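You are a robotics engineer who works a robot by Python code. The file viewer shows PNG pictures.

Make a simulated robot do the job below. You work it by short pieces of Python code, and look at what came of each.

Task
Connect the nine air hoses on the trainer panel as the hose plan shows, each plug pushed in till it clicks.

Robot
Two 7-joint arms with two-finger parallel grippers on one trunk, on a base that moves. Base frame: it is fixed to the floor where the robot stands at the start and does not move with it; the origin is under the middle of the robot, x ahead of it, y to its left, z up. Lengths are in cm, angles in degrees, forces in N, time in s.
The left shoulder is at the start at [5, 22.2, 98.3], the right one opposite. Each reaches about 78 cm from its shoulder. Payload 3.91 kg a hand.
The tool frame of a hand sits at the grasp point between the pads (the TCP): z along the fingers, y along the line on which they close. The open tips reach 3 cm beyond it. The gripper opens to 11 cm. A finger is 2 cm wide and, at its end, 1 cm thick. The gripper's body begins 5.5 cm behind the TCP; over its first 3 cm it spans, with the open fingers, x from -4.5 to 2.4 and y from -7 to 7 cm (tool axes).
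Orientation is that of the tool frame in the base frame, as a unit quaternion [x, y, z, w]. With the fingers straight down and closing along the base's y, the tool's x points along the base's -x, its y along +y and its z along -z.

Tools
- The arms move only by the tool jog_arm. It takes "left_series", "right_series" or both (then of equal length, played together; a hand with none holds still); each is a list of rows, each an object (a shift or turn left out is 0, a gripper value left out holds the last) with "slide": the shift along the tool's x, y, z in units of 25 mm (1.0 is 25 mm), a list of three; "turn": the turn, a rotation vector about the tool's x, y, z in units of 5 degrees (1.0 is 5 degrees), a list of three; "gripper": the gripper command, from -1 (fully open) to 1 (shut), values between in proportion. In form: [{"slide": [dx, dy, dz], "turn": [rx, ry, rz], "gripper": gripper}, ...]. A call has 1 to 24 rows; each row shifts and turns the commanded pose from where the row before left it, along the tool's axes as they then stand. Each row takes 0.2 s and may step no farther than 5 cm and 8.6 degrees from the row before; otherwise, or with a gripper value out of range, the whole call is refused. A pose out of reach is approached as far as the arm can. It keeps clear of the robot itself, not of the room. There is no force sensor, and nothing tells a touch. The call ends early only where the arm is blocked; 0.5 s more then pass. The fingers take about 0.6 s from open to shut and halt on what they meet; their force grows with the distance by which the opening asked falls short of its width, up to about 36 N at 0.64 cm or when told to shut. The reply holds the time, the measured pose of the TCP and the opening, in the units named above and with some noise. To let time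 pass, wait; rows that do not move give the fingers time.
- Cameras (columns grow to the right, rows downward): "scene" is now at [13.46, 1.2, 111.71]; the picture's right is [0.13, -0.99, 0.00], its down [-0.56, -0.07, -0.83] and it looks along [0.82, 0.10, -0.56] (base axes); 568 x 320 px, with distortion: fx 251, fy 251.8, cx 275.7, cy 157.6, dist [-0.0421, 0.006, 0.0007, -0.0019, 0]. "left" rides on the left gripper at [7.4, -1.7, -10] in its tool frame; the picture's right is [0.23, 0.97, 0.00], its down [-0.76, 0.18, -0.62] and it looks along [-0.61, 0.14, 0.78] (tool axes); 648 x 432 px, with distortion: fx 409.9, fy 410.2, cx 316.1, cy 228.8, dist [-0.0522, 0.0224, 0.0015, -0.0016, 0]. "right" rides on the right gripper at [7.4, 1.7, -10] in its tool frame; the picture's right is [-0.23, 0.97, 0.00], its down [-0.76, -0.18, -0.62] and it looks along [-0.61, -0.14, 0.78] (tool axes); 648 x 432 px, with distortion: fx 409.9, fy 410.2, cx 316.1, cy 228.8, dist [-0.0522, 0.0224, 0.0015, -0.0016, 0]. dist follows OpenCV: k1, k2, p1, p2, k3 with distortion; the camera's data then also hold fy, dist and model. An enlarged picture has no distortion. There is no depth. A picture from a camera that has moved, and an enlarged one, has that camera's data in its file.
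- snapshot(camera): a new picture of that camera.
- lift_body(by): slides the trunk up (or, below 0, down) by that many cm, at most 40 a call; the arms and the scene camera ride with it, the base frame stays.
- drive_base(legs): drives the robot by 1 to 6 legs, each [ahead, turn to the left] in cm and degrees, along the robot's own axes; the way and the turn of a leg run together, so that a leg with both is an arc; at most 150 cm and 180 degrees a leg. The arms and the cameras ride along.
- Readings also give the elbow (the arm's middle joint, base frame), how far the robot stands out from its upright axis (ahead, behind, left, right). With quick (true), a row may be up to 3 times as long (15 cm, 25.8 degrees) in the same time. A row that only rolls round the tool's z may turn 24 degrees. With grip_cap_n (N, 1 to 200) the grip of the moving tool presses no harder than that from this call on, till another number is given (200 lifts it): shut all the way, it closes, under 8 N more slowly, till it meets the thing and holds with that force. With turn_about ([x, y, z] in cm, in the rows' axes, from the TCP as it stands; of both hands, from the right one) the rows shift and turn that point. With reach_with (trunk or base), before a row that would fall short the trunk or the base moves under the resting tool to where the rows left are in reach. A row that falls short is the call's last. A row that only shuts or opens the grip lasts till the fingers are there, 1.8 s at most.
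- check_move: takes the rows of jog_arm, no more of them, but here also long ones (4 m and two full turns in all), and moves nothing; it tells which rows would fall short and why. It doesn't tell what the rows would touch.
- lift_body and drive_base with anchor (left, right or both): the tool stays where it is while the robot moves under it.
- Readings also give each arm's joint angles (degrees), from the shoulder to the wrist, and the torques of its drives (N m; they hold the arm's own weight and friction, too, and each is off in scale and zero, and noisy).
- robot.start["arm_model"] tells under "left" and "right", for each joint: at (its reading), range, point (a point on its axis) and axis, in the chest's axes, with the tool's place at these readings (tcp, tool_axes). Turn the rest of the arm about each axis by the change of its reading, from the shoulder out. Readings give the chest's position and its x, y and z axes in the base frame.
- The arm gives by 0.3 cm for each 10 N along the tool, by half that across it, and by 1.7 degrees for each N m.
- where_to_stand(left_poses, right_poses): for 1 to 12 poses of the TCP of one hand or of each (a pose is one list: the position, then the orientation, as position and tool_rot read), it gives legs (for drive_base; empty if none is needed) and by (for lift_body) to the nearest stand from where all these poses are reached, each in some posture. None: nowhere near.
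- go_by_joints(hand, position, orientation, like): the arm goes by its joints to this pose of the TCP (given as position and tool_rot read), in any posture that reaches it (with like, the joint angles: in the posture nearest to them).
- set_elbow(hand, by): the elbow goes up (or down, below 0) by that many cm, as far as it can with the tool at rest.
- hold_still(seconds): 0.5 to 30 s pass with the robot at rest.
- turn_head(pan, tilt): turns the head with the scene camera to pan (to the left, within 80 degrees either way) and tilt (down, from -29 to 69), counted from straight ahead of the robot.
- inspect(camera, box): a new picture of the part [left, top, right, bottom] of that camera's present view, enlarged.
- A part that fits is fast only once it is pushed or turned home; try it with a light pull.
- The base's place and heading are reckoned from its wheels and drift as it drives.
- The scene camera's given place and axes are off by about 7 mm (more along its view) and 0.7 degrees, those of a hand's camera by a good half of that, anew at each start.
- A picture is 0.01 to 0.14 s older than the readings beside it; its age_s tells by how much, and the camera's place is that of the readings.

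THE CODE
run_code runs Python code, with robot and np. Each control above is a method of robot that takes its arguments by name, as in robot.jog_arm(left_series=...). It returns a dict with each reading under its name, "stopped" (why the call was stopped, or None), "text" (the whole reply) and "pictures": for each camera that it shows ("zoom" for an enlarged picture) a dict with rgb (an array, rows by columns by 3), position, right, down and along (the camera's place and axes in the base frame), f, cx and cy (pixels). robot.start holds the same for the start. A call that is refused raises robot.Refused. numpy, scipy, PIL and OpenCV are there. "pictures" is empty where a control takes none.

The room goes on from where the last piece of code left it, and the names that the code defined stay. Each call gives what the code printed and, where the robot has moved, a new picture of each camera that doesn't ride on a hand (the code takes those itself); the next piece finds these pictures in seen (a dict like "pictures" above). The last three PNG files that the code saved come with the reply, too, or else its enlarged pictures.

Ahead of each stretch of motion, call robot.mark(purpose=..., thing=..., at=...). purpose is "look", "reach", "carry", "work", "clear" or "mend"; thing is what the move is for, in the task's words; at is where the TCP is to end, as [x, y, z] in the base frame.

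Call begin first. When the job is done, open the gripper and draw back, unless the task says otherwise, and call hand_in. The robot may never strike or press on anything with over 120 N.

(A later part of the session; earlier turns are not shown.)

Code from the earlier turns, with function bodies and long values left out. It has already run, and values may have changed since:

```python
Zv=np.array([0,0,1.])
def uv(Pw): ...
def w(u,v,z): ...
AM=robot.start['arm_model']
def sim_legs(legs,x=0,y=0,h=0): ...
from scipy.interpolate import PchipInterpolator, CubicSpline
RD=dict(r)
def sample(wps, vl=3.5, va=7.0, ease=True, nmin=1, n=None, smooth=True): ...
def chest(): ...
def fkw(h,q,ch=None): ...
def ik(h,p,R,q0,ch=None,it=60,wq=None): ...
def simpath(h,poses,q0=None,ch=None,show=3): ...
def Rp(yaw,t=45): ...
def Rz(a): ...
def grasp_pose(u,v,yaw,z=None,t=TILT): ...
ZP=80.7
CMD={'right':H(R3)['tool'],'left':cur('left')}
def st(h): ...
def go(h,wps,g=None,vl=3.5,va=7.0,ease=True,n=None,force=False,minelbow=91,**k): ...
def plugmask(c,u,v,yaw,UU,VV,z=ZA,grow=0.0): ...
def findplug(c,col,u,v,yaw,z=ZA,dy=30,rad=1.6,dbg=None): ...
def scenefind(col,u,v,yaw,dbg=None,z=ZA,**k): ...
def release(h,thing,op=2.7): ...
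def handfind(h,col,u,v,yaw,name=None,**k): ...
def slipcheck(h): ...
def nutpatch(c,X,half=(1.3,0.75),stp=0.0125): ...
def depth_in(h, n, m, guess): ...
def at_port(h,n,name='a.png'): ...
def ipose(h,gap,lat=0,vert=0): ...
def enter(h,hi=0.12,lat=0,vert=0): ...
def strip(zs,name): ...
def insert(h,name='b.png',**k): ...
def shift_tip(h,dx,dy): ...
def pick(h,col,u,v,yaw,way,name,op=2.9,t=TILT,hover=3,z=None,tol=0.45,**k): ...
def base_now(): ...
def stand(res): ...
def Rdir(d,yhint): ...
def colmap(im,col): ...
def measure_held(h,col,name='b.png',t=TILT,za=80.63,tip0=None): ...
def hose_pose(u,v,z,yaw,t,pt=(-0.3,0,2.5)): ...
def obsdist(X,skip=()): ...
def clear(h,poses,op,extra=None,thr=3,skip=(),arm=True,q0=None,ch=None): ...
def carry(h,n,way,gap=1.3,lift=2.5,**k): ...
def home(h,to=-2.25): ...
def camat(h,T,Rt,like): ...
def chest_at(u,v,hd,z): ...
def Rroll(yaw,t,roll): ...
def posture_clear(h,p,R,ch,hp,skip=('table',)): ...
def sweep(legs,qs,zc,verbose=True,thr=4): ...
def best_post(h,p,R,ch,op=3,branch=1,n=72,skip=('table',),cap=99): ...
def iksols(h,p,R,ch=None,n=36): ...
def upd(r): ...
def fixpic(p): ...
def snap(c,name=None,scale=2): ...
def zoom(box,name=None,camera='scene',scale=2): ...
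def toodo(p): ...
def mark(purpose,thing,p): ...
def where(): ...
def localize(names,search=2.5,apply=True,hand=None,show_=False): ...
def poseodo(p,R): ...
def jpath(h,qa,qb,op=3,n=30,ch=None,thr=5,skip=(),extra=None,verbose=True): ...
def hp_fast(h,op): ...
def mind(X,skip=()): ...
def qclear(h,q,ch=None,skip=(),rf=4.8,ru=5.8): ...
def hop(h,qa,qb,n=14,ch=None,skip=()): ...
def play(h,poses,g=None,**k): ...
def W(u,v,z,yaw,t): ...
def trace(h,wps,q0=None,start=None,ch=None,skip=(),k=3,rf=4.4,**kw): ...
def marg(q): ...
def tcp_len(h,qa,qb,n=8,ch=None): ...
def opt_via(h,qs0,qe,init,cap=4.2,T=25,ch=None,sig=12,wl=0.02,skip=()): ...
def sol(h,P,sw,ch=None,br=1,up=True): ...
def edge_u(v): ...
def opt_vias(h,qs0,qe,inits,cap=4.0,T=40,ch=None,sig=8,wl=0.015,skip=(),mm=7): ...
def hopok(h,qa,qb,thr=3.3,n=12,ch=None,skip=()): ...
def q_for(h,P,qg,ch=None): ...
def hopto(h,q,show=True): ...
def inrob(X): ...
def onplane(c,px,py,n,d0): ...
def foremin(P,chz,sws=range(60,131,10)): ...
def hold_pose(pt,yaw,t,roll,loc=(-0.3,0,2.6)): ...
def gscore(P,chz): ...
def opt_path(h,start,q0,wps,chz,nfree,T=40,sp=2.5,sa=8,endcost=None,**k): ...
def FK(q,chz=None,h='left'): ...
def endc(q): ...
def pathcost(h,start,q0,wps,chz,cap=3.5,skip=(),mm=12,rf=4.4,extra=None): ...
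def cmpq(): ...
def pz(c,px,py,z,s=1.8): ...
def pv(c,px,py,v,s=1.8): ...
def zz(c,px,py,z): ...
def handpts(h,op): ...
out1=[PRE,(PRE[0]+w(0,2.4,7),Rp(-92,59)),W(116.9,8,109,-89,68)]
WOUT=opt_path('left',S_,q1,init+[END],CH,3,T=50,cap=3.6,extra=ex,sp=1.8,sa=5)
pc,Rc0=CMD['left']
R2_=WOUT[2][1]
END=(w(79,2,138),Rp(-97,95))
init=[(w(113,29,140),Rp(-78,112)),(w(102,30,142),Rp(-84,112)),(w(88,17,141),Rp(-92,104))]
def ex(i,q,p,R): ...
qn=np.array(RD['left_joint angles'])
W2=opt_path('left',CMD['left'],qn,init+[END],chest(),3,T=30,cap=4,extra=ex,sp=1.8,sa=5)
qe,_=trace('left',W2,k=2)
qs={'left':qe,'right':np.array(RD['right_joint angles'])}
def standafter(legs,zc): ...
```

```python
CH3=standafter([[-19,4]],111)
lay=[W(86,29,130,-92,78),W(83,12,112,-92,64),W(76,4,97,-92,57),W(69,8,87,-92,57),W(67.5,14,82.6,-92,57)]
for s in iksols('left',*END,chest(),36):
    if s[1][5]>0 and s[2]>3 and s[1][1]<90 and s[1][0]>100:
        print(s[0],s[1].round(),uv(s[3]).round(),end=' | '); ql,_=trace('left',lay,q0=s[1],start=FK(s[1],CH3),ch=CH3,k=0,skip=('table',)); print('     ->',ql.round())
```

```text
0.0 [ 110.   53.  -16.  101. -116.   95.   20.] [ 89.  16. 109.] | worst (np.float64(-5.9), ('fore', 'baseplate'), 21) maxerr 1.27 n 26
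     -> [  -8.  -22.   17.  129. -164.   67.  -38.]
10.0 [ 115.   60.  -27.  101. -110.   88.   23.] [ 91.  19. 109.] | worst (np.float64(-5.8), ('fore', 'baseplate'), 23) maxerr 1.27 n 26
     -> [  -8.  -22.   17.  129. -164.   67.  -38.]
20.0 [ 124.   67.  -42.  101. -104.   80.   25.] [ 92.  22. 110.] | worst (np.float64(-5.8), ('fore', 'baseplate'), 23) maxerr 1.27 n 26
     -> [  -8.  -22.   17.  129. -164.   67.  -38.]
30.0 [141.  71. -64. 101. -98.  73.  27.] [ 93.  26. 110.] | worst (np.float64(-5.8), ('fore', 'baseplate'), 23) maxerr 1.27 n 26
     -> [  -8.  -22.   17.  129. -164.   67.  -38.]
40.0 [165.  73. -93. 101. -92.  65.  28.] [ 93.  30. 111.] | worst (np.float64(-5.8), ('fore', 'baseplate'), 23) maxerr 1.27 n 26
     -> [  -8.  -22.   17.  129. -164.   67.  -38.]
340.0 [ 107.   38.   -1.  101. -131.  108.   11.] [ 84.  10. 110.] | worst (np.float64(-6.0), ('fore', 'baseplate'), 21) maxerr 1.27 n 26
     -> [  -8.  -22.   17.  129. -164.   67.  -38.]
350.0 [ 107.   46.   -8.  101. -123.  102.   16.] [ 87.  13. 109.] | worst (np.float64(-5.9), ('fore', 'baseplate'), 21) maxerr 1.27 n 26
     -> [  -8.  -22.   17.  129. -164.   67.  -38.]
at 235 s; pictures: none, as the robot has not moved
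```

```python
END=W(73,-6,93,-105,57)
for s in iksols('left',*END,chest(),18):
    if s[1][5]>0 and s[2]>3 and s[1][0]>60: print(s[0],s[1].round(),uv(s[3]).round())
init=[(w(113,28,140),Rp(-78,112)),(w(101,27,141),Rp(-84,112)),FK([125,92,-40,112,-105,62,40]),FK([112,92,-52,122,-98,66,50])]
for a in init: print(uv(a[0]).round(),uv(a[1][:,2]).round(2))
def ex(i,q,p,R):
    a=uv(p); c=0.01*max(0,q[1]-100)**2+0.004*max(0,q[0]-155)**2
    if 100<a[0]<112: c+=0.1*max(0,138.5-a[2])**2+0.1*max(0,26-a[1])**2
    return c
def endc2(q): return 0.5*max(0,110-fkw('left',q)[2][3][2])
W2=opt_path('left',CMD['left'],qn,init+[END],chest(),4,T=80,cap=4,extra=ex,endcost=endc2,sp=2.5,sa=8,mm=9)
qe,_=trace('left',W2,k=2)
```

```text
[113.  28. 140.] [ 0.19 -0.91  0.37]
[101.  27. 141.] [ 0.1  -0.92  0.37]
[ 88.  13. 138.] [ 0.1  -0.89  0.44]
[ 81.   0. 123.] [-0.05 -0.99 -0.09]
evals 346 cost 9.91
1 [116.  25. 136.] [ 148.   72.   -7.   47. -127.   91.  -38.] e 0.0 m 22 E [ 93.  29. 110.] 7.3 ('hand', 'wall')
3 [114.  28. 139.] [ 139.   72.    3.   54. -118.   85.  -36.] e 0.0 m 30 E [ 93.  28. 109.] 9.0 ('hand', 'wall')
5 [109.  29. 142.] [ 144.   69.   -4.   62. -121.   91.  -28.] e 0.0 m 24 E [ 93.  28. 111.] 10.7 ('upper', 'post')
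7 [101.  29. 144.] [ 155.   62.  -15.   70. -128.  106.  -17.] e 0.0 m 9 E [ 91.  28. 115.] 10.9 ('upper', 'post')
9 [ 96.  28. 145.] [ 158.   57.  -21.   73. -131.  114.  -11.] e 0.0 m 0 E [ 90.  28. 117.] 10.9 ('upper', 'post')
11 [ 94.  22. 144.] [ 131.   63.  -10.   93. -127.   99.    3.] e 0.0 m 15 E [ 91.  23. 112.] 10.6 ('upper', 'press')
13 [ 91.  15. 143.] [ 103.   64.    1.  107. -134.   82.   16.] e 0.0 m 29 E [ 92.  20. 106.] 7.6 ('upper', 'press')
15 [ 90.  11. 142.] [ 108.   60.   -6.  106. -137.   91.   27.] e 0.0 m 23 E [ 91.  19. 107.] 7.2 ('upper', 'press')
17 [ 88.   7. 140.] [ 109.   56.   -9.  103. -138.  100.   36.] e 0.0 m 15 E [ 90.  17. 108.] 7.2 ('upper', 'press')
19 [ 87.   4. 137.] [ 108.   52.  -10.  101. -136.  107.   44.] e 0.0 m 8 E [ 89.  15. 109.] 7.5 ('upper', 'press')
21 [ 86.   1. 134.] [ 106.   49.   -9.   98. -133.  113.   52.] e 0.0 m 2 E [ 88.  14. 108.] 7.8 ('upper', 'press')
23 [ 84.  -1. 130.] [ 102.   50.   -9.   97. -124.  115.   63.] e 0.0 m 0 E [ 88.  14. 107.] 7.5 ('upper', 'press')
25 [ 83.  -3. 126.] [  96.   52.   -8.   97. -116.  114.   70.] e 0.0 m 0 E [ 89.  14. 105.] 7.0 ('upper', 'press')
27 [ 82.  -4. 122.] [  83.   54.   -3.  105. -111.  110.   61.] e 0.0 m 4 E [ 89.  15. 101.] 7.1 ('upper', 'airunit')
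29 [ 80.  -5. 116.] [  67.   56.    3.  114. -109.  104.   52.] e 0.0 m 10 E [90. 16. 96.] 6.2 ('upper', 'airunit')
31 [ 78.  -6. 109.] [  49.   55.   10.  123. -110.   99.   41.] e 0.0 m 16 E [90. 19. 91.] 7.1 ('fore', 'table')
33 [ 75.  -6. 101.] [  31.   52.   15.  131. -114.   93.   29.] e 0.0 m 13 E [89. 22. 86.] 2.0 ('fore', 'table')
35 [73. -6. 94.] [  16.   48.   15.  136. -122.   86.   17.] e 0.0 m 8 E [87. 25. 83.] -1.8 ('fore', 'table')
36 [73. -6. 93.] [  13.   47.   15.  136. -124.   84.   14.] e 0.0 m 7 E [87. 26. 82.] -2.4 ('fore', 'table')
worst (np.float64(-2.4), ('fore', 'table'), 36) maxerr 0.01 n 37
at 235 s; pictures: none, as the robot has not moved
```

```python
for P in [CMD['left'],W(84,2,132,-97,88),W(80,-6,122,-100,72),W(76,-8,112,-100,62),W(73,-6,93,-105,57)]:
    print(uv(P[0]).round())
    for s in iksols('left',*P,chest(),24):
        if s[1][5]>0 and s[2]>1 and s[1][0]>20 and (s[0]<160 or s[0]>330): print('    ',s[0],s[1].round(),uv(s[3]).round())
```

```text
[116.  21. 133.]
     0.0 [ 54.  99.  36.  48. -83.  76. -30.] [ 94.  36. 106.]
     15.0 [ 65. 105.  11.  48. -69.  70. -32.] [ 93.  39. 106.]
     30.0 [ 66. 111.  -4.  48. -54.  64. -35.] [ 92.  41. 107.]
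     45.0 [ 64. 117. -15.  48. -38.  60. -40.] [ 91.  43. 108.]
     60.0 [ 60. 123. -25.  48. -22.  57. -46.] [ 90.  45. 110.]
     75.0 [ 54. 128. -35.  48.  -4.  55. -54.] [ 89.  46. 112.]
     90.0 [ 48. 132. -44.  48.  14.  56. -61.] [ 87.  46. 115.]
     105.0 [ 42. 136. -53.  48.  31.  58. -68.] [ 86.  45. 117.]
     120.0 [ 35. 140. -62.  48.  48.  62. -73.] [ 85.  44. 119.]
     135.0 [ 28. 142. -71.  48.  63.  68. -77.] [ 84.  42. 121.]
     150.0 [ 21. 144. -81.  48.  78.  73. -80.] [ 84.  40. 122.]
[ 84.   2. 132.]
     0.0 [  96.   61.   -5.  103. -109.   97.   14.] [ 91.  18. 104.]
     15.0 [102.  73. -21. 103. -99.  85.  17.] [ 93.  24. 105.]
     30.0 [138.  82. -65. 103. -90.  74.  18.] [ 94.  29. 106.]
     45.0 [ 26. 102.  38. 103. -81.  62.  17.] [ 94.  34. 108.]
     60.0 [ 43. 112.  12. 103. -69.  50.  14.] [ 92.  39. 111.]
     75.0 [ 45. 124.   0. 103. -55.  40.   6.] [ 89.  43. 114.]
     90.0 [ 44. 135.  -8. 103. -34.  32.  -9.] [ 86.  45. 117.]
     345.0 [  96.   50.    5.  103. -119.  108.   10.] [ 88.  14. 105.]
[ 80.  -6. 122.]
     0.0 [  80.   41.    6.  107. -124.  114.    8.] [85. 10. 99.]
     15.0 [  80.   52.   -2.  107. -114.  103.   14.] [ 89.  14. 100.]
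     30.0 [  83.   64.  -14.  107. -104.   91.   19.] [ 92.  19. 101.]
     45.0 [ 98.  75. -38. 107. -96.  79.  21.] [ 94.  24. 104.]
     60.0 [149.  80. -97. 107. -87.  67.  21.] [ 94.  29. 107.]
     90.0 [ 24. 118.  12. 107. -66.  43.  14.] [ 91.  36. 115.]
     105.0 [ 26. 130.   1. 107. -49.  33.   3.] [ 87.  39. 119.]
     120.0 [ 25. 142.  -8. 107. -22.  26. -17.] [ 83.  40. 123.]
[ 76.  -8. 112.]
     15.0 [  64.   40.    5.  118. -124.  113.   15.] [85. 11. 93.]
     30.0 [  64.   53.   -3.  118. -115.  102.   22.] [89. 15. 95.]
     45.0 [  67.   65.  -15.  118. -107.   89.   26.] [92. 20. 98.]
     60.0 [  85.   76.  -39.  118. -100.   77.   29.] [ 94.  24. 102.]
     75.0 [ 149.   80. -110.  118.  -93.   64.   31.] [ 94.  28. 106.]
[73. -6. 93.]
     0.0 [  26.   13.   24.  136. -141.  112.  -11.] [73. 17. 76.]
     15.0 [  21.   26.   20.  136. -133.  102.    0.] [79. 21. 77.]
     90.0 [  57.   94.  -53.  136. -118.   43.   41.] [ 95.  32. 102.]
at 235 s; pictures: none, as the robot has not moved
```

```python
def nullv(h,q,ch=None):
    T,Rt,pts,axs=fkw(h,q,ch); J=np.vstack([np.cross(axs,T-pts).T,20*axs.T]); return np.linalg.svd(J)[2][-1]
MQ=np.array([[1,0,1,0,0,0,0],[0,1,0,0,0,0,0],[0,0,0,1,0,0,0],[0,0,0,0,1,0,0],[0,0,0,0,0,1,0],[0,0,0,0,0,0,1.]])
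def jointway(h,q0,ys,ch=None,n=200):
    Y=np.array([MQ@q0]+[np.array(y,float) for y in ys]); t=np.r_[0,np.cumsum(np.linalg.norm(np.diff(Y,axis=0),axis=1))]; f=PchipInterpolator(t,Y,axis=0)
    q=np.array(q0,float); Q=[q]
    for s in np.linspace(0,t[-1],n)[1:]:
        A=np.vstack([MQ,nullv(h,q,ch)]); q=q+np.linalg.solve(A,np.r_[f(s)-MQ@q,0]); Q.append(q)
    return np.array(Q)
CHz=(chest()[0]+9*Zv,chest()[1]); qn=np.array(RD['left_joint angles'])
Q=jointway('left',qn,[[116,87,62,-112,85,-25],[108,91,92,-105,84,5],[95,91,112,-100,88,20]],CHz)
for q in Q[::20].tolist()+[Q[-1]]:
    p,R,pts,_=fkw('left',np.array(q),CHz); print(np.round(q),uv(p).round(),uv(R[:,2]).round(2),uv(R[:,0]).round(2))
wA=[FK(q,CHz) for q in Q[25::25].tolist()+[Q[-1]]]
lay=[W(83,15,116,-95,74),W(79,2,101,-95,61),W(74.5,-1,91,-97,57),W(72,1,82.65,-100,57)]
qe,_=trace('left',wA+lay,q0=qn,start=FK(qn,CHz),ch=CHz,k=2,skip=('table',))
```

```text
[ 140.   74.   -8.   49. -127.   95.  -35.] [116.  22. 142.] [ 0.21 -0.94  0.26] [0.06 0.28 0.96]
[ 125.   80.    0.   52. -121.   90.  -33.] [118.  22. 139.] [ 0.27 -0.92  0.28] [0.08 0.31 0.95]
[ 111.   84.    9.   57. -116.   87.  -29.] [118.  24. 139.] [ 0.32 -0.9   0.3 ] [0.08 0.34 0.94]
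[ 116.   87.    0.   62. -112.   85.  -25.] [116.  26. 141.] [ 0.35 -0.88  0.32] [0.04 0.36 0.93]
[ 108.   88.    5.   68. -110.   85.  -19.] [114.  27. 142.] [ 0.35 -0.87  0.34] [0.03 0.38 0.93]
[ 108.   90.    4.   75. -108.   84.  -12.] [110.  27. 144.] [ 0.35 -0.86  0.37] [0.02 0.4  0.91]
[ 108.   91.    3.   83. -107.   84.   -4.] [106.  27. 146.] [ 0.33 -0.85  0.4 ] [0.02 0.43 0.9 ]
[ 106.   91.    3.   91. -105.   84.    4.] [102.  27. 147.] [ 0.31 -0.86  0.41] [0.01 0.43 0.9 ]
[ 103.   91.    2.   98. -104.   84.   10.] [ 97.  24. 147.] [ 0.26 -0.89  0.38] [-0.01  0.39  0.92]
[ 100.   91.    0.  105. -102.   86.   15.] [ 93.  21. 145.] [ 0.22 -0.93  0.29] [-0.03  0.29  0.96]
[  95.   91.   -0.  112. -100.   88.   20.] [ 89.  17. 143.] [ 0.19 -0.96  0.18] [-0.05  0.18  0.98]
1 [118.  24. 139.] [ 119.   82.    4.   57. -119.   89.  -30.] e 0.0 m 26 E [ 94.  30. 114.] 6.2 ('hand', 'wall')
3 [113.  27. 143.] [ 115.   83.    6.   70. -117.   90.  -19.] e 0.0 m 25 E [ 94.  30. 113.] 11.7 ('hand', 'wall')
5 [106.  27. 146.] [ 117.   82.    4.   82. -117.   93.   -8.] e 0.0 m 22 E [ 94.  30. 114.] 14.0 ('upper', 'panel')
7 [100.  26. 147.] [ 114.   79.    5.   94. -116.   95.    2.] e 0.0 m 19 E [ 94.  28. 114.] 13.0 ('upper', 'panel')
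9 [ 94.  22. 146.] [ 108.   77.    5.  103. -114.   99.    9.] e 0.0 m 15 E [ 94.  27. 114.] 12.0 ('upper', 'panel')
11 [ 90.  17. 143.] [ 102.   75.    5.  111. -112.  103.   15.] e 0.0 m 11 E [ 94.  25. 113.] 11.0 ('upper', 'panel')
13 [ 87.  16. 138.] [  88.   73.   19.  118. -106.  111.   19.] e 0.0 m 3 E [ 94.  24. 112.] 10.1 ('upper', 'press')
15 [ 86.  16. 131.] [ 59.  71.  48. 127. -95. 114.  22.] e 0.0 m 0 E [ 94.  25. 107.] 10.3 ('upper', 'press')
17 [ 84.  16. 124.] [ 29.  64.  75. 136. -85. 114.  22.] e 0.0 m 0 E [ 93.  26. 100.] 11.4 ('upper', 'rod2')
19 [ 83.  15. 117.] [ 13.  52.  86. 142. -80. 113.  16.] e 0.0 m 1 E [90. 29. 94.] 7.7 ('fore', 'baseplate')
21 [ 82.  12. 111.] [  8.  42.  80. 144. -86. 111.   9.] e 1.3 m 0 E [86. 29. 89.] 2.1 ('fore', 'baseplate')
23 [ 81.   7. 107.] [   6.   33.   63.  144. -104.  106.    2.] e 2.3 m 0 E [83. 29. 86.] -2.7 ('fore', 'baseplate')
25 [ 79.   2. 101.] [  12.   18.   47.  144. -126.  109.   -9.] e 1.6 m 0 E [76. 25. 83.] -6.3 ('fore', 'baseplate')
27 [77. -0. 96.] [   9.    2.   40.  144. -142.  104.  -23.] e 0.6 m 0 E [67. 26. 81.] -6.4 ('fore', 'baseplate')
29 [74. -1. 89.] [  -2.   -7.   34.  143. -148.   91.  -31.] e 0.0 m 1 E [62. 31. 80.] -4.3 ('fore', 'baseplate')
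31 [72.  1. 84.] [ -13.  -14.   33.  139. -145.   79.  -41.] e 0.0 m 5 E [59. 36. 81.] -3.2 ('fore', 'baseplate')
32 [72.  1. 83.] [ -15.  -15.   33.  138. -144.   76.  -44.] e 0.0 m 5 E [58. 37. 81.] -3.1 ('fore', 'baseplate')
worst (np.float64(-6.4), ('fore', 'baseplate'), 27) maxerr 2.34 n 33
at 235 s; pictures: none, as the robot has not moved
```

```python
def showQ(Q,chz,k=20):
    for q in Q[::k].tolist()+[Q[-1]]:
        p,R,pts,_=fkw('left',np.array(q),chz); print(np.round(q),uv(p).round(),uv(R[:,2]).round(2),uv(R[:,0]).round(2),'E',uv(pts[3]).round())
for P in [W(84,16,120,-95,74),W(79,3,102,-95,61),W(72,1,82.65,-100,57)]:
    print([(s[0],s[1].round().astype(int).tolist()) for s in iksols('left',*P,CHz,18) if s[1][5]>0 and s[2]>2 and s[1][1]>90])
Q=jointway('left',qn,[[112,90,62,-105,80,-25],[95,100,90,-95,76,0],[70,110,112,-88,74,15],[45,120,124,-80,66,20]],CHz)
showQ(Q,CHz)
wA=[FK(q,CHz) for q in Q[14::14].tolist()+[Q[-1]]]
qe,_=trace('left',wA+lay[1:],q0=qn,start=FK(qn,CHz),ch=CHz,k=2,skip=('table',))
```

```text
[(np.float64(20.0), [139, 126, -61, 136, -67, 84, 10]), (np.float64(40.0), [116, 137, -52, 136, -58, 68, 1])]
[]
[(np.float64(120.0), [-54, 96, 3, 138, 153, 43, 107]), (np.float64(140.0), [-54, 115, -4, 138, 145, 53, 129]), (np.float64(160.0), [-58, 133, -9, 138, 142, 64, 147])]
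[ 140.   74.   -8.   49. -127.   95.  -35.] [116.  22. 142.] [ 0.21 -0.94  0.26] [0.06 0.28 0.96] E [ 94.  29. 118.]
[ 124.   81.   -0.   53. -117.   88.  -33.] [118.  23. 140.] [ 0.27 -0.91  0.33] [0.07 0.36 0.93] E [ 94.  30. 114.]
[ 116.   87.    0.   58. -109.   82.  -28.] [117.  26. 141.] [ 0.32 -0.87  0.38] [0.03 0.41 0.91] E [ 95.  32. 112.]
[ 114.   92.   -4.   65. -103.   79.  -22.] [115.  27. 142.] [ 0.34 -0.86  0.39] [-0.    0.41  0.91] E [ 95.  34. 111.]
[116.  95. -12.  75. -99.  78. -13.] [110.  27. 144.] [ 0.32 -0.87  0.38] [-0.01  0.4   0.92] E [ 94.  35. 111.]
[117.  99. -19.  86. -96.  76.  -3.] [105.  25. 144.] [ 0.29 -0.89  0.34] [-0.01  0.36  0.93] E [ 94.  37. 110.]
[117. 102. -27.  96. -93.  76.   4.] [101.  21. 142.] [ 0.27 -0.93  0.24] [0.   0.25 0.97] E [ 94.  38. 109.]
[115. 106. -35. 105. -91.  75.  11.] [ 98.  16. 138.] [ 0.24 -0.97  0.07] [0.03 0.08 1.  ] E [ 94.  40. 108.]
[113. 110. -44. 113. -88.  74.  15.] [ 95.  11. 132.] [ 0.19 -0.97 -0.12] [ 0.08 -0.11  0.99] E [ 93.  41. 108.]
[111. 115. -54. 119. -84.  71.  18.] [ 93.   8. 124.] [ 0.12 -0.95 -0.3 ] [ 0.15 -0.28  0.95] E [ 92.  43. 107.]
[110. 120. -65. 124. -80.  66.  20.] [ 91.   6. 117.] [ 0.02 -0.9  -0.43] [ 0.25 -0.41  0.88] E [ 91.  45. 106.]
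1 [118.  24. 140.] [ 115.   82.    9.   55. -116.   87.  -32.] e 0.0 m 28 E [ 94.  30. 113.] 5.6 ('hand', 'wall')
3 [113.  27. 143.] [ 114.   84.    7.   69. -115.   88.  -22.] e 0.0 m 27 E [ 95.  31. 113.] 11.2 ('hand', 'wall')
5 [107.  25. 144.] [ 105.   80.   16.   83. -117.   94.  -11.] e 0.0 m 21 E [ 94.  29. 113.] 13.1 ('upper', 'panel')
7 [101.  21. 143.] [  97.   74.   22.   94. -120.  103.   -5.] e 0.0 m 12 E [ 94.  25. 113.] 10.8 ('upper', 'panel')
9 [ 98.  16. 139.] [  87.   67.   28.  103. -122.  112.   -1.] e 0.0 m 3 E [ 93.  22. 111.] 8.4 ('upper', 'press')
11 [ 96.  12. 134.] [  66.   68.   38.  110. -116.  112.    6.] e 0.0 m 2 E [ 93.  23. 107.] 8.8 ('upper', 'press')
13 [ 94.   9. 128.] [  46.   66.   48.  116. -111.  112.   12.] e 0.0 m 3 E [ 93.  24. 104.] 9.7 ('hand', 'plan')
15 [ 92.   7. 122.] [  34.   60.   54.  121. -108.  114.   15.] e 0.0 m 0 E [92. 24. 99.] 10.3 ('upper', 'airunit')
17 [ 90.   6. 115.] [  24.   51.   58.  127. -107.  114.   15.] e 0.0 m 0 E [89. 24. 95.] 7.7 ('hand', 'press')
19 [ 86.   5. 110.] [  18.   40.   57.  137. -111.  112.    9.] e 0.0 m 2 E [85. 25. 90.] 1.6 ('fore', 'baseplate')
21 [ 81.   3. 104.] [  11.   29.   51.  144. -118.  108.    2.] e 0.4 m 0 E [81. 26. 85.] -4.6 ('fore', 'baseplate')
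23 [78.  1. 99.] [  12.    9.   44.  144. -135.  109.  -17.] e 1.6 m 0 E [71. 24. 82.] -5.7 ('fore', 'baseplate')
25 [75. -1. 93.] [   6.   -6.   37.  144. -148.  100.  -30.] e 0.1 m 0 E [63. 27. 81.] -4.4 ('fore', 'baseplate')
27 [73. -0. 86.] [  -6.  -14.   35.  141. -147.   86.  -40.] e 0.0 m 3 E [59. 33. 81.] -2.7 ('fore', 'baseplate')
29 [72.  1. 83.] [ -13.  -18.   35.  138. -144.   79.  -47.] e 0.0 m 5 E [57. 36. 82.] -2.7 ('fore', 'baseplate')
worst (np.float64(-6.6), ('fore', 'baseplate'), 22) maxerr 1.59 n 30
at 235 s; pictures: none, as the robot has not moved
```

```python
def swivel(h,q,ch=None):
    pts=fkw(h,q,ch)[2]; S,E,Wr=pts[1],pts[3],pts[5]; a=(Wr-S)/np.linalg.norm(Wr-S); e1=-Zv+(Zv@a)*a; e1/=np.linalg.norm(e1); e2=np.cross(a,e1)*(1 if h=='left' else -1)
    return np.degrees(np.arctan2((E-S)@e2,(E-S)@e1))
def selfmove(h,q,dz,ch=None,mm=2):
    q=np.array(q,float); p,R,pts,_=fkw(h,q,ch); z0=pts[3][2]; rg=np.array(AM[h]['range']); last=None
    for i in range(600):
        n=nullv(h,q,ch); g=fkw(h,q+n*0.5,ch)[2][3][2]-fkw(h,q,ch)[2][3][2]
        n=n*np.sign(g*dz)
        if last is not None and n@last<0: break
        q2=ik(h,p,R,q+n*1.0,ch)[0]; last=n
        if np.minimum(q2-rg[:,0],rg[:,1]-q2).min()<mm: break
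        q=q2
        if abs(fkw(h,q,ch)[2][3][2]-z0)>=abs(dz): break
    return q
CH3=standafter([[-19,4]],110)
for END in [W(80,2,136,-97,100),W(83,5,134,-97,100),W(82,0,133,-100,95)]:
    WA=[(w(113,28,140),Rp(-78,112)),(w(102,28,141),Rp(-84,116)),(w(90,16,140),Rp(-92,112)),END]
    qe,_=trace('left',WA,k=0); print('  END',qe.round(),'swivel %.0f'%swivel('left',qe),uv(FK(qe,CH3)[0]).round())
    B=W(84,24,128,-97,88); qb,_=trace('left',[B],q0=qe,start=FK(qe,CH3),ch=CH3,k=0); print('  B',qb.round(),'swivel %.0f'%swivel('left',qb,CH3))
    for dz in (4,8):
        q2=selfmove('left',qb,dz,CH3); print('   up',dz,q2.round(),uv(fkw('left',q2,CH3)[2][3]).round(),end=' ')
        lay=[W(82,11,112,-95,68),W(76,4,97,-92,57),W(69,8,87,-92,57),W(67.5,14,82.65,-92,57)]
        ql,_=trace('left',lay,q0=q2,start=B,ch=CH3,k=0,skip=('table',)); print('        ->',ql.round(),uv(fkw('left',ql,CH3)[2][3]).round())
```

```text
worst (np.float64(7.1), ('hand', 'wall'), 0) maxerr 0.02 n 18
  END [  99.   33.   11.  108. -136.  109.    5.] swivel -29 [ 81.  24. 145.]
worst (np.float64(6.9), ('upper', 'rod2'), 6) maxerr 0.02 n 7
  B [  65.   37.   35.  126. -117.  115.    4.] swivel -23
   up 4 [  65.   37.   35.  126. -117.  115.    4.] [ 85.  33. 102.] worst (np.float64(-7.1), ('fore', 'baseplate'), 12) maxerr 1.37 n 18
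        -> [ -11.   -7.    8.  130. -164.   64.  -20.] [61. 55. 81.]
   up 8 [  65.   37.   35.  126. -117.  115.    4.] [ 85.  33. 102.] worst (np.float64(-7.1), ('fore', 'baseplate'), 12) maxerr 1.37 n 18
        -> [ -11.   -7.    8.  130. -164.   64.  -20.] [61. 55. 81.]
worst (np.float64(7.1), ('hand', 'wall'), 0) maxerr 0.02 n 17
  END [  97.   36.   18.  110. -132.  113.    3.] swivel -39 [ 84.  27. 143.]
worst (np.float64(6.9), ('upper', 'rod2'), 5) maxerr 0.00 n 6
  B [  65.   37.   35.  126. -117.  115.    4.] swivel -23
   up 4 [  65.   37.   35.  126. -117.  115.    4.] [ 85.  33. 102.] worst (np.float64(-7.1), ('fore', 'baseplate'), 12) maxerr 1.37 n 18
        -> [ -11.   -7.    8.  130. -164.   64.  -20.] [61. 55. 81.]
   up 8 [  65.   37.   35.  126. -117.  115.    4.] [ 85.  33. 102.] worst (np.float64(-7.1), ('fore', 'baseplate'), 12) maxerr 1.37 n 18
        -> [ -11.   -7.    8.  130. -164.   64.  -20.] [61. 55. 81.]
worst (np.float64(7.2), ('hand', 'wall'), 0) maxerr 0.02 n 18
  END [  94.   33.   15.  105. -133.  111.    1.] swivel -29 [ 84.  22. 142.]
worst (np.float64(6.8), ('upper', 'rod2'), 5) maxerr 0.02 n 6
  B [  65.   37.   35.  126. -117.  115.    4.] swivel -23
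   up 4 [  65.   37.   35.  126. -117.  115.    4.] [ 85.  33. 102.] worst (np.float64(-7.1), ('fore', 'baseplate'), 12) maxerr 1.37 n 18
        -> [ -11.   -7.    8.  130. -164.   64.  -20.] [61. 55. 81.]
   up 8 [  65.   37.   35.  126. -117.  115.    4.] [ 85.  33. 102.] worst (np.float64(-7.1), ('fore', 'baseplate'), 12) maxerr 1.37 n 18
        -> [ -11.   -7.    8.  130. -164.   64.  -20.] [61. 55. 81.]
at 235 s; pictures: none, as the robot has not moved
```

```python
for tl,yw in [(125,-78),(140,-78),(155,-78),(140,-50),(140,-110)]:
  for v1 in (26,31):
    a=Rp(yw,tl); wr1=w(109,v1+14,127); wr2=w(94,v1+10,130); wr3=w(84,24,127)
    WA=[(wr1+19*a[:,2],a),(wr2+19*Rp(-88,tl)[:,2],Rp(-88,tl)),(wr3+19*Rp(-95,115)[:,2],Rp(-95,115))]
    ps=sample([CMD['left']]+WA); o=simpath('left',ps,show=0)
    print(tl,yw,v1,len(ps),[o[i][0].round().astype(int).tolist() for i in (len(o)//3,2*len(o)//3,-1)],'m %d'%min(marg(a_[0]) for a_ in o),uv(WA[-1][0]).round())
```

```text
125 -78 26 15 [[110, 71, 18, 81, -113, 87, -18], [98, 59, 17, 108, -117, 91, 8], [83, 49, 18, 119, -123, 89, 14]] m 21 [ 82.   7. 135.]
125 -78 31 17 [[130, 72, 7, 75, -115, 95, -20], [107, 59, 16, 107, -117, 98, 8], [85, 46, 19, 119, -125, 91, 12]] m 17 [ 82.   7. 135.]
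140 -78 26 18 [[119, 68, 18, 72, -112, 77, -28], [104, 57, 16, 106, -120, 85, 6], [83, 49, 18, 119, -124, 89, 14]] m 21 [ 82.   7. 135.]
140 -78 31 20 [[138, 69, 8, 66, -116, 84, -31], [112, 57, 15, 104, -120, 91, 6], [85, 46, 19, 119, -125, 91, 12]] m 10 [ 82.   7. 135.]
155 -78 26 22 [[127, 65, 21, 64, -109, 69, -42], [110, 53, 18, 103, -123, 77, 0], [84, 47, 18, 119, -125, 91, 12]] m 15 [ 82.   7. 135.]
155 -78 31 23 [[144, 66, 12, 59, -114, 75, -42], [117, 54, 15, 103, -123, 85, 3], [85, 45, 19, 119, -126, 93, 11]] m 1 [ 82.   7. 135.]
140 -50 26 22 [[123, 75, 9, 62, -118, 61, -50], [105, 61, 18, 100, -117, 78, 0], [82, 51, 17, 119, -122, 87, 15]] m 21 [ 82.   7. 135.]
140 -50 31 23 [[145, 73, -2, 58, -123, 69, -53], [114, 61, 14, 101, -117, 87, 4], [83, 49, 18, 119, -124, 89, 14]] m 8 [ 82.   7. 135.]
140 -110 26 18 [[128, 63, 23, 63, -105, 92, -17], [106, 52, 17, 106, -124, 88, 3], [85, 45, 19, 119, -126, 93, 11]] m 17 [ 82.   7. 135.]
140 -110 31 19 [[145, 64, 15, 59, -110, 98, -16], [115, 53, 16, 104, -124, 94, 3], [87, 42, 20, 119, -128, 95, 9]] m 5 [ 82.   7. 135.]
at 235 s; pictures: none, as the robot has not moved
```

```python
WA=[(w(113,28,140),Rp(-78,112)),(w(102,28,141),Rp(-84,116)),W(88,20,137,-95,112),W(83,6,127,-102,92)]
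for B in [W(81,-3,118,-105,76),W(80,-5,112,-108,68),W(79,-6,108,-110,64)]:
    qb,_=trace('left',WA+[B],k=0 ); print('  B',qb.round(),'swivel %.0f'%swivel('left',qb),uv(fkw('left',qb)[2][3]).round())
    for dz in (4,6,8,10,12):
        q2=selfmove('left',qb,dz); print('   up',dz,q2.round(),uv(fkw('left',q2)[2][3]).round(),end=' ')
        lay=[W(76,-7,98,-114,58),W(73.5,-4,88,-118,57),W(73,-2,82.6,-120,57)]
        ql,_=trace('left',lay,q0=q2,start=B,k=0,skip=('table',)); print('        ->',ql.round(),uv(fkw('left',ql)[2][3]).round())
trace('left',WA+[B],k=2);
```

```text
worst (np.float64(6.8), ('upper', 'press'), 13) maxerr 0.01 n 21
  B [  67.   40.   22.  116. -117.  114.    5.] swivel -8 [85. 11. 94.]
   up 4 [  67.   40.   22.  116. -117.  114.    5.] [85. 11. 94.] worst (np.float64(-4.2), ('fore', 'baseplate'), 11) maxerr 0.00 n 12
        -> [   0.   13.   33.  134. -121.   95.  -31.] [73. 30. 72.]
   up 6 [  67.   40.   22.  116. -117.  114.    5.] [85. 11. 94.] worst (np.float64(-4.2), ('fore', 'baseplate'), 11) maxerr 0.00 n 12
        -> [   0.   13.   33.  134. -121.   95.  -31.] [73. 30. 72.]
   up 8 [  67.   40.   22.  116. -117.  114.    5.] [85. 11. 94.] worst (np.float64(-4.2), ('fore', 'baseplate'), 11) maxerr 0.00 n 12
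        -> [   0.   13.   33.  134. -121.   95.  -31.] [73. 30. 72.]
   up 10 [  67.   40.   22.  116. -117.  114.    5.] [85. 11. 94.] worst (np.float64(-4.2), ('fore', 'baseplate'), 11) maxerr 0.00 n 12
        -> [   0.   13.   33.  134. -121.   95.  -31.] [73. 30. 72.]
   up 12 [  67.   40.   22.  116. -117.  114.    5.] [85. 11. 94.] worst (np.float64(-4.2), ('fore', 'baseplate'), 11) maxerr 0.00 n 12
        -> [   0.   13.   33.  134. -121.   95.  -31.] [73. 30. 72.]
worst (np.float64(5.9), ('fore', 'table'), 22) maxerr 0.02 n 23
  B [  58.   38.   23.  117. -116.  114.    2.] swivel -1 [85. 12. 90.]
   up 4 [  58.   38.   23.  117. -116.  114.    2.] [85. 12. 90.] worst (np.float64(-4.3), ('fore', 'baseplate'), 10) maxerr 0.00 n 11
        -> [  -0.   14.   33.  134. -121.   94.  -31.] [73. 30. 72.]
   up 6 [  58.   38.   23.  117. -116.  114.    2.] [85. 12. 90.] worst (np.float64(-4.3), ('fore', 'baseplate'), 10) maxerr 0.00 n 11
        -> [  -0.   14.   33.  134. -121.   94.  -31.] [73. 30. 72.]
   up 8 [  58.   38.   23.  117. -116.  114.    2.] [85. 12. 90.] worst (np.float64(-4.3), ('fore', 'baseplate'), 10) maxerr 0.00 n 11
        -> [  -0.   14.   33.  134. -121.   94.  -31.] [73. 30. 72.]
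   up 10 [  58.   38.   23.  117. -116.  114.    2.] [85. 12. 90.] worst (np.float64(-4.3), ('fore', 'baseplate'), 10) maxerr 0.00 n 11
        -> [  -0.   14.   33.  134. -121.   94.  -31.] [73. 30. 72.]
   up 12 [  58.   38.   23.  117. -116.  114.    2.] [85. 12. 90.] worst (np.float64(-4.3), ('fore', 'baseplate'), 10) maxerr 0.00 n 11
        -> [  -0.   14.   33.  134. -121.   94.  -31.] [73. 30. 72.]
worst (np.float64(3.3), ('fore', 'table'), 23) maxerr 0.01 n 24
  B [  51.   36.   23.  119. -116.  113.   -0.] swivel 2 [84. 13. 88.]
   up 4 [ 36.  63.  17. 119. -98.  85.   8.] [92. 23. 92.] worst (np.float64(-3.6), ('fore', 'baseplate'), 8) maxerr 0.00 n 9
        -> [ -14.   35.   27.  134. -112.   71.  -19.] [83. 36. 77.]
   up 6 [ 31.  70.  17. 119. -94.  78.   9.] [93. 26. 94.] worst (np.float64(-2.5), ('fore', 'baseplate'), 8) maxerr 0.00 n 9
        -> [ -17.   40.   26.  134. -111.   66.  -17.] [85. 37. 79.]
   up 8 [ 25.  76.  19. 119. -91.  72.   9.] [94. 28. 96.] worst (np.float64(-1.7), ('fore', 'baseplate'), 8) maxerr 0.00 n 9
        -> [ -19.   44.   26.  134. -110.   63.  -16.] [86. 37. 81.]
   up 10 [ 14.  81.  26. 119. -88.  66.   9.] [94. 30. 98.] worst (np.float64(-1.7), ('upper', 'rodbase'), 8) maxerr 0.00 n 9
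        -> [ -22.   48.   26.  134. -109.   58.  -14.] [87. 38. 82.]
   up 12 [-11.  85.  48. 119. -84.  61.   9.] [ 95.  31. 100.] worst (np.float64(-0.7), ('upper', 'rod2'), 8) maxerr 0.00 n 9
        -> [ -34.   62.   29.  134. -107.   42.   -7.] [91. 38. 89.]
1 [115.  26. 138.] [ 169.   65.  -19.   35. -141.   96.  -44.] e 0.0 m 0 E [ 92.  32. 114.] 8.0 ('hand', 'wall')
3 [111.  28. 140.] [ 163.   59.   -1.   46. -150.  103.  -44.] e 0.0 m 6 E [ 90.  30. 116.] 10.9 ('upper', 'post')
5 [104.  28. 141.] [ 148.   55.    9.   68. -143.  113.  -29.] e 0.0 m 2 E [ 90.  25. 116.] 10.9 ('upper', 'post')
7 [ 97.  27. 140.] [ 135.   61.    6.   84. -124.  112.  -10.] e 0.0 m 3 E [ 91.  24. 113.] 10.9 ('upper', 'post')
9 [ 91.  23. 139.] [ 121.   58.   13.   99. -117.  114.    4.] e 0.0 m 1 E [ 91.  20. 111.] 8.6 ('upper', 'press')
11 [ 87.  18. 136.] [ 109.   54.   19.  107. -115.  114.    9.] e 0.0 m 1 E [ 90.  17. 108.] 7.2 ('upper', 'press')
13 [ 85.  13. 133.] [  98.   51.   22.  112. -113.  114.   11.] e 0.0 m 0 E [ 89.  14. 105.] 6.9 ('upper', 'press')
15 [ 83.   7. 128.] [  86.   47.   24.  115. -113.  115.   11.] e 0.0 m 0 E [ 88.  12. 101.] 8.1 ('upper', 'press')
17 [ 82.   3. 123.] [  76.   44.   25.  118. -112.  114.    9.] e 0.0 m 0 E [87. 12. 98.] 8.3 ('upper', 'airunit')
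19 [ 81.  -1. 118.] [  66.   41.   25.  119. -113.  115.    6.] e 0.0 m 0 E [86. 11. 94.] 9.3 ('fore', 'table')
21 [ 79.  -4. 112.] [  56.   38.   24.  119. -115.  114.    2.] e 0.0 m 0 E [84. 12. 90.] 5.4 ('fore', 'table')
23 [ 79.  -6. 108.] [  51.   36.   23.  119. -116.  113.   -0.] e 0.0 m 1 E [84. 13. 88.] 3.3 ('fore', 'table')
worst (np.float64(3.3), ('fore', 'table'), 23) maxerr 0.01 n 24
at 235 s; pictures: none, as the robot has not moved
```

```python
def anchor_sim(h,q,dz,ch0=None):
    ch0=ch0 or chest(); p,R=fkw(h,q,ch0)[:2]; out=[]
    for s in np.linspace(0,dz,20)[1:]: q=ik(h,p,R,q,(ch0[0]+s*Zv,ch0[1]))[0]; out.append(q)
    return out
o=anchor_sim('left',qn,12); print([a.round().astype(int).tolist() for a in o[2::3]])
for d in (-1,-2,-3,-5):
    q2=selfmove('left',qn,d); print(d,q2.round(),'sw %.0f'%swivel('left',q2),uv(fkw('left',q2)[2][3]).round(1))
WA=[(w(113,27,139),Rp(-78,108)),(w(102,27,140),Rp(-84,112)),W(88,18,136,-95,108),W(83,6,124,-102,84),W(79,-4,108,-108,64),W(74,-4,90,-116,57),W(73,-2,82.6,-120,57)]
for d in (-2,-3,-5):
    q2=selfmove('left',qn,d); ql,_=trace('left',WA,q0=q2,k=5,skip=('table',))
```

```text
[[126, 79, 0, 54, -119, 94, -33], [104, 81, 19, 58, -116, 94, -32], [97, 77, 34, 61, -122, 98, -34], [93, 73, 44, 64, -127, 102, -37], [90, 71, 51, 67, -131, 105, -39], [88, 69, 57, 70, -134, 108, -41]]
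-1 [ 144.   78.  -20.   49. -118.   92.  -33.] sw -38 [ 93.9  30.  107.5]
-2 [ 159.   82.  -46.   49. -107.   87.  -31.] sw -26 [ 94.2  31.9 106.6]
-3 [ 167.   83.  -57.   49. -104.   86.  -31.] sw -23 [ 94.2  32.4 106.4]
-5 [ 167.   83.  -57.   49. -104.   86.  -31.] sw -23 [ 94.2  32.4 106.4]
4 [106.  27. 140.] [ 153.   69.  -17.   63. -122.  103.  -24.] e 0.0 m 11 E [ 93.  29. 112.] 10.7 ('upper', 'post')
9 [ 90.  20. 137.] [ 108.   75.    6.  101. -100.   97.   11.] e 0.0 m 18 E [ 94.  26. 105.] 10.3 ('upper', 'post')
14 [ 84.   8. 127.] [ 76.  63.  22. 115. -99. 104.  16.] e 0.0 m 10 E [ 92.  20. 100.] 6.9 ('upper', 'airunit')
19 [ 80.  -2. 113.] [  52.   50.   23.  121. -106.  105.   10.] e 0.0 m 9 E [89. 17. 91.] 6.8 ('fore', 'baseplate')
24 [76. -4. 96.] [  21.   35.   29.  132. -113.  100.   -3.] e 0.0 m 12 E [83. 22. 79.] -1.9 ('fore', 'baseplate')
29 [73. -2. 83.] [  -4.   20.   31.  134. -118.   87.  -27.] e 0.0 m 10 E [76. 32. 73.] -5.6 ('fore', 'baseplate')
worst (np.float64(-5.6), ('fore', 'baseplate'), 29) maxerr 0.02 n 30
4 [106.  27. 140.] [ 152.   69.  -16.   63. -123.  104.  -24.] e 0.0 m 11 E [ 93.  29. 112.] 10.7 ('upper', 'post')
9 [ 90.  20. 137.] [ 109.   72.    7.  101. -103.  100.   11.] e 0.0 m 14 E [ 93.  25. 106.] 10.3 ('upper', 'press')
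14 [ 84.   8. 127.] [  78.   61.   22.  115. -101.  107.   16.] e 0.0 m 7 E [ 92.  18. 100.] 6.6 ('upper', 'airunit')
19 [ 80.  -2. 113.] [  53.   48.   23.  121. -108.  108.    9.] e 0.0 m 7 E [88. 16. 91.] 6.9 ('fore', 'baseplate')
24 [76. -4. 96.] [  23.   33.   29.  132. -114.  102.   -4.] e 0.0 m 12 E [82. 21. 79.] -2.0 ('fore', 'baseplate')
29 [73. -2. 83.] [  -3.   19.   31.  134. -118.   89.  -28.] e 0.0 m 10 E [75. 32. 73.] -5.3 ('fore', 'baseplate')
worst (np.float64(-5.3), ('fore', 'baseplate'), 29) maxerr 0.02 n 30
4 [106.  27. 140.] [ 152.   69.  -16.   63. -123.  104.  -24.] e 0.0 m 11 E [ 93.  29. 112.] 10.7 ('upper', 'post')
9 [ 90.  20. 137.] [ 109.   72.    7.  101. -103.  100.   11.] e 0.0 m 14 E [ 93.  25. 106.] 10.3 ('upper', 'press')
14 [ 84.   8. 127.] [  78.   61.   22.  115. -101.  107.   16.] e 0.0 m 7 E [ 92.  18. 100.] 6.6 ('upper', 'airunit')
19 [ 80.  -2. 113.] [  53.   48.   23.  121. -108.  108.    9.] e 0.0 m 7 E [88. 16. 91.] 6.9 ('fore', 'baseplate')
24 [76. -4. 96.] [  23.   33.   29.  132. -114.  102.   -4.] e 0.0 m 12 E [82. 21. 79.] -2.0 ('fore', 'baseplate')
29 [73. -2. 83.] [  -3.   19.   31.  134. -118.   89.  -28.] e 0.0 m 10 E [75. 32. 73.] -5.3 ('fore', 'baseplate')
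worst (np.float64(-5.3), ('fore', 'baseplate'), 29) maxerr 0.02 n 30
at 235 s; pictures: none, as the robot has not moved
```

```python
legs=[[-19,2]]; CH3=standafter(legs,110); s3=FK(qn,CH3); print(uv(s3[0]).round(),uv(CH3[0]))
print(sweep(legs,{'left':qn,'right':np.array(RD['right_joint angles'])},110,thr=6))
init=[W(114,30,137,-80,92),W(102,27,138,-80,95),W(86,24,132,-92,88),W(82,10,113,-95,66),W(76,4,97,-93,57),W(69.5,7,87,-93,57)]
LAYK=W(68,12,82.6,-93,57)
ql,_=trace('left',init+[LAYK],q0=qn,start=s3,ch=CH3,k=2,skip=('table',))
```

```text
[116.  43. 142.] [ 41.94  54.8  110.  ]
end [41.83 54.89] -86.19228459819763
{}
1 [115.  37. 139.] [ 109.   78.    5.   56. -114.   90.  -32.] e 0.0 m 25 E [ 94.  48. 114.] 8.5 ('hand', 'wall')
3 [114.  31. 137.] [  97.   76.    9.   58. -114.   89.  -32.] e 0.0 m 26 E [ 94.  47. 113.] 9.2 ('hand', 'wall')
5 [111.  28. 137.] [  84.   73.   17.   69. -114.   88.  -25.] e 0.0 m 27 E [ 94.  45. 111.] 8.7 ('upper', 'rod1')
7 [103.  27. 138.] [  72.   67.   27.   91. -117.   91.  -10.] e 0.0 m 23 E [ 93.  42. 108.] 6.4 ('upper', 'rod2')
9 [ 95.  26. 137.] [  70.   64.   26.  104. -115.   97.    1.] e 0.0 m 17 E [ 92.  41. 108.] 5.8 ('upper', 'rod2')
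11 [ 88.  25. 134.] [  67.   59.   27.  116. -113.  103.   11.] e 0.0 m 12 E [ 91.  39. 106.] 4.9 ('upper', 'rod2')
13 [ 86.  23. 131.] [  62.   54.   28.  121. -113.  104.   12.] e 0.0 m 11 E [ 90.  38. 104.] 3.6 ('upper', 'rod2')
15 [ 84.  19. 126.] [  54.   50.   26.  122. -116.  103.   10.] e 0.0 m 12 E [ 89.  37. 101.] 2.1 ('upper', 'rod2')
17 [ 83.  14. 120.] [  45.   45.   23.  123. -122.  100.    8.] e 0.0 m 15 E [87. 37. 97.] 1.3 ('upper', 'rod2')
19 [ 82.  10. 114.] [  39.   41.   18.  121. -127.   96.    5.] e 0.0 m 19 E [86. 37. 94.] 1.5 ('upper', 'rod2')
21 [ 80.   7. 108.] [  33.   37.   13.  120. -134.   90.    5.] e 0.0 m 24 E [84. 38. 91.] 1.5 ('upper', 'post')
23 [ 78.   5. 102.] [  28.   33.    6.  118. -143.   84.    5.] e 0.0 m 21 E [82. 39. 89.] -1.3 ('upper', 'post')
25 [75.  4. 96.] [  21.   29.    2.  118. -150.   79.    7.] e 0.0 m 14 E [80. 41. 86.] -3.7 ('upper', 'post')
27 [71.  6. 90.] [  11.   24.   -2.  122. -159.   72.    9.] e 0.0 m 5 E [77. 45. 84.] -6.3 ('fore', 'baseplate')
29 [69.  9. 85.] [   2.   28.   -9.  124. -164.   63.   18.] e 0.4 m 0 E [78. 50. 84.] -6.3 ('fore', 'baseplate')
31 [68. 12. 83.] [  -9.    2.    6.  128. -164.   63.  -12.] e 0.9 m 0 E [65. 54. 80.] -5.1 ('fore', 'baseplate')
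worst (np.float64(-7.1), ('fore', 'baseplate'), 28) maxerr 0.92 n 32
at 235 s; pictures: none, as the robot has not moved
```

```python
way=init+[LAYK]
for k in (0,1,2,3):
    qk,_=trace('left',way[:k+1],q0=qn,start=s3,ch=CH3,k=0); print('stop',uv(way[k][0]),qk.round(),'sw %.0f'%swivel('left',qk,CH3))
    for dz in (5,10,15,20,25):
        q2=selfmove('left',qk,dz,CH3); print('   up',dz,q2.round(),uv(fkw('left',q2,CH3)[2][3]).round(),end=' ')
        ps=sample([way[k]]+way[k+1:]); o=simpath('left',ps,q2,CH3,show=0); print('->',o[-1][0].round(),uv(o[-1][2][3]).round(),'m %d'%min(marg(a[0]) for a in o),'cl %.1f'%min(qclear('left',a[0],CH3,('table',))[0] for a in o))
```

```text
worst (np.float64(8.3), ('hand', 'wall'), 0) maxerr 0.02 n 6
stop [114.  30. 137.] [  99.   75.    5.   57. -114.   89.  -33.] sw -16
   up 5 [ 114.   56.   31.   57. -155.  104.  -48.] [ 90.  39. 118.] -> [  -9.    2.    6.  128. -164.   63.  -12.] [65. 54. 80.] m 0 cl -7.4
   up 10 [ 117.   53.   34.   57. -162.  105.  -51.] [ 90.  39. 119.] -> [  -9.    2.    6.  128. -164.   63.  -12.] [65. 54. 80.] m 0 cl -7.4
   up 15 [ 117.   53.   34.   57. -162.  105.  -51.] [ 90.  39. 119.] -> [  -9.    2.    6.  128. -164.   63.  -12.] [65. 54. 80.] m 0 cl -7.4
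   up 20 [ 117.   53.   34.   57. -162.  105.  -51.] [ 90.  39. 119.] -> [  -9.    2.    6.  128. -164.   63.  -12.] [65. 54. 80.] m 0 cl -7.4
   up 25 [ 117.   53.   34.   57. -162.  105.  -51.] [ 90.  39. 119.] -> [  -9.    2.    6.  128. -164.   63.  -12.] [65. 54. 80.] m 0 cl -7.4
worst (np.float64(6.3), ('upper', 'rod2'), 8) maxerr 0.01 n 9
stop [102.  27. 138.] [  72.   67.   27.   92. -117.   91.   -9.] sw -12
   up 5 [  95.   44.   34.   92. -146.  111.  -27.] [ 87.  32. 113.] -> [  -9.    2.    6.  128. -164.   63.  -12.] [65. 54. 80.] m 0 cl -7.5
   up 10 [  97.   42.   35.   92. -150.  113.  -30.] [ 87.  32. 114.] -> [  -9.    2.    6.  128. -164.   63.  -12.] [65. 54. 80.] m 0 cl -7.5
   up 15 [  97.   42.   35.   92. -150.  113.  -30.] [ 87.  32. 114.] -> [  -9.    2.    6.  128. -164.   63.  -12.] [65. 54. 80.] m 0 cl -7.5
   up 20 [  97.   42.   35.   92. -150.  113.  -30.] [ 87.  32. 114.] -> [  -9.    2.    6.  128. -164.   63.  -12.] [65. 54. 80.] m 0 cl -7.5
   up 25 [  97.   42.   35.   92. -150.  113.  -30.] [ 87.  32. 114.] -> [  -9.    2.    6.  128. -164.   63.  -12.] [65. 54. 80.] m 0 cl -7.5
worst (np.float64(4.1), ('upper', 'rod2'), 13) maxerr 0.01 n 14
stop [ 86.  24. 132.] [  64.   56.   28.  120. -112.  104.   12.] sw -8
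   up 5 [  71.   47.   28.  120. -119.  113.    7.] [ 88.  34. 105.] -> [  -9.    2.    6.  128. -164.   63.  -12.] [65. 54. 80.] m 0 cl -7.5
   up 10 [  71.   47.   28.  120. -119.  113.    7.] [ 88.  34. 105.] -> [  -9.    2.    6.  128. -164.   63.  -12.] [65. 54. 80.] m 0 cl -7.5
   up 15 [  71.   47.   28.  120. -119.  113.    7.] [ 88.  34. 105.] -> [  -9.    2.    6.  128. -164.   63.  -12.] [65. 54. 80.] m 0 cl -7.5
   up 20 [  71.   47.   28.  120. -119.  113.    7.] [ 88.  34. 105.] -> [  -9.    2.    6.  128. -164.   63.  -12.] [65. 54. 80.] m 0 cl -7.5
   up 25 [  71.   47.   28.  120. -119.  113.    7.] [ 88.  34. 105.] -> [  -9.    2.    6.  128. -164.   63.  -12.] [65. 54. 80.] m 0 cl -7.5
worst (np.float64(1.2), ('upper', 'rod2'), 17) maxerr 0.01 n 21
stop [ 82.  10. 113.] [  38.   41.   18.  121. -128.   95.    5.] sw 19
   up 5 [  30.   61.   12.  121. -117.   77.   17.] [91. 44. 99.] -> [  -9.    2.    6.  128. -164.   63.  -12.] [65. 54. 80.] m 0 cl -7.5
   up 10 [  23.   75.   10.  121. -111.   64.   23.] [ 94.  49. 104.] -> [  -9.    2.    6.  128. -164.   63.  -12.] [65. 54. 80.] m 0 cl -7.5
   up 15 [   5.   86.   21.  121. -107.   53.   27.] [ 94.  51. 109.] -> [ -66.  130.   31.  128. -164.   54.  114.] [ 88.  34. 117.] m 0 cl 2.4
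   up 20 [ -64.   89.   87.  121. -106.   49.   29.] [ 94.  52. 110.] -> [ -66.  130.   31.  128. -164.   54.  114.] [ 88.  34. 117.] m 0 cl 2.4
   up 25 [ -64.   89.   87.  121. -106.   49.   29.] [ 94.  52. 110.] -> [ -66.  130.   31.  128. -164.   54.  114.] [ 88.  34. 117.] m 0 cl 2.4
at 235 s; pictures: none, as the robot has not moved
```

```python
for dz in (-1.5,-2,-2.5):
    qp=selfmove('left',qn,dz); 
    Q=jointway('left',qp,[[92,91,62,-105,82,-25],[82,92,90,-100,80,0],[72,92,112,-98,80,15]],CH3)
    if dz==-2: showQ(Q,CH3,40)
    wA=[FK(q,CH3) for q in Q[33::33]]
    way=wA+[W(82,12,113,-95,66),W(76,4,97,-93,57),W(69.5,7,87,-93,57),LAYK]
    print(qp.round()); ql,_=trace('left',way,q0=qp,start=s3,ch=CH3,k=3 if dz==-2 else 0,skip=('table',)); print(ql.round())
```

```text
[ 149.   80.  -30.   49. -113.   90.  -32.]
worst (np.float64(-7.0), ('fore', 'baseplate'), 30) maxerr 0.92 n 32
[  -9.    2.    6.  128. -164.   63.  -12.]
[ 159.   82.  -46.   49. -107.   87.  -31.] [116.  43. 142.] [ 0.24 -0.94  0.26] [0.05 0.28 0.96] E [ 94.  53. 116.]
[ 150.   90.  -53.   57. -106.   83.  -28.] [118.  39. 137.] [ 0.35 -0.93  0.07] [0.06 0.1  0.99] E [ 94.  53. 112.]
[ 146.   91.  -57.   69. -104.   81.  -20.] [114.  36. 138.] [ 0.35 -0.94  0.03] [0.02 0.04 1.  ] E [ 94.  54. 111.]
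[ 144.   92.  -60.   83. -101.   80.   -6.] [106.  33. 140.] [ 0.29 -0.96  0.05] [0.01 0.05 1.  ] E [ 94.  54. 111.]
[142.  92. -63.  97. -99.  80.   5.] [ 98.  29. 139.] [ 0.22 -0.98 -0.  ] [-0.03 -0.01  1.  ] E [ 94.  54. 111.]
[138.  92. -66. 112. -98.  80.  15.] [ 90.  25. 136.] [ 0.15 -0.98 -0.1 ] [-0.1  -0.12  0.99] E [ 94.  53. 111.]
[ 159.   82.  -46.   49. -107.   87.  -31.]
2 [116.  38. 137.] [ 147.   91.  -55.   63. -104.   82.  -24.] e 0.0 m 23 E [ 94.  54. 112.] 8.8 ('hand', 'wall')
5 [107.  34. 140.] [ 143.   92.  -59.   81. -101.   81.   -8.] e 0.0 m 26 E [ 94.  54. 111.] 9.7 ('upper', 'rod1')
8 [ 98.  29. 139.] [141.  92. -62.  97. -99.  80.   5.] e 0.0 m 29 E [ 94.  54. 111.] 9.6 ('upper', 'rod1')
11 [ 90.  25. 135.] [137.  92. -65. 112. -98.  80.  15.] e 0.0 m 32 E [ 94.  53. 111.] 9.6 ('upper', 'rod1')
14 [ 86.  20. 128.] [130.  95. -73. 120. -97.  71.  21.] e 0.0 m 24 E [ 94.  54. 110.] 9.0 ('upper', 'rod1')
17 [ 84.  15. 119.] [ 122.   97.  -84.  124. -101.   59.   25.] e 0.0 m 19 E [ 94.  55. 109.] 8.7 ('upper', 'rod1')
20 [ 81.  10. 110.] [ 113.   92.  -95.  124. -111.   48.   33.] e 0.0 m 20 E [ 94.  52. 110.] 8.7 ('upper', 'rod1')
23 [ 78.   5. 101.] [ 103.   79. -103.  119. -130.   42.   52.] e 0.0 m 25 E [ 94.  46. 111.] 9.0 ('upper', 'rod1')
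26 [73.  5. 93.] [  92.   72. -106.  120. -152.   43.   73.] e 0.0 m 11 E [ 93.  42. 110.] 7.7 ('upper', 'rod2')
29 [69.  9. 85.] [   1.   28.   -9.  124. -164.   63.   18.] e 0.4 m 0 E [78. 50. 84.] -6.3 ('fore', 'baseplate')
31 [68. 12. 83.] [  -9.    2.    6.  128. -164.   63.  -12.] e 0.9 m 0 E [65. 54. 80.] -5.1 ('fore', 'baseplate')
worst (np.float64(-7.0), ('fore', 'baseplate'), 30) maxerr 0.92 n 32
[  -9.    2.    6.  128. -164.   63.  -12.]
[ 167.   83.  -57.   49. -104.   86.  -31.]
worst (np.float64(-7.1), ('fore', 'baseplate'), 29) maxerr 0.92 n 31
[  -9.    2.    6.  128. -164.   63.  -12.]
at 235 s; pictures: none, as the robot has not moved
```

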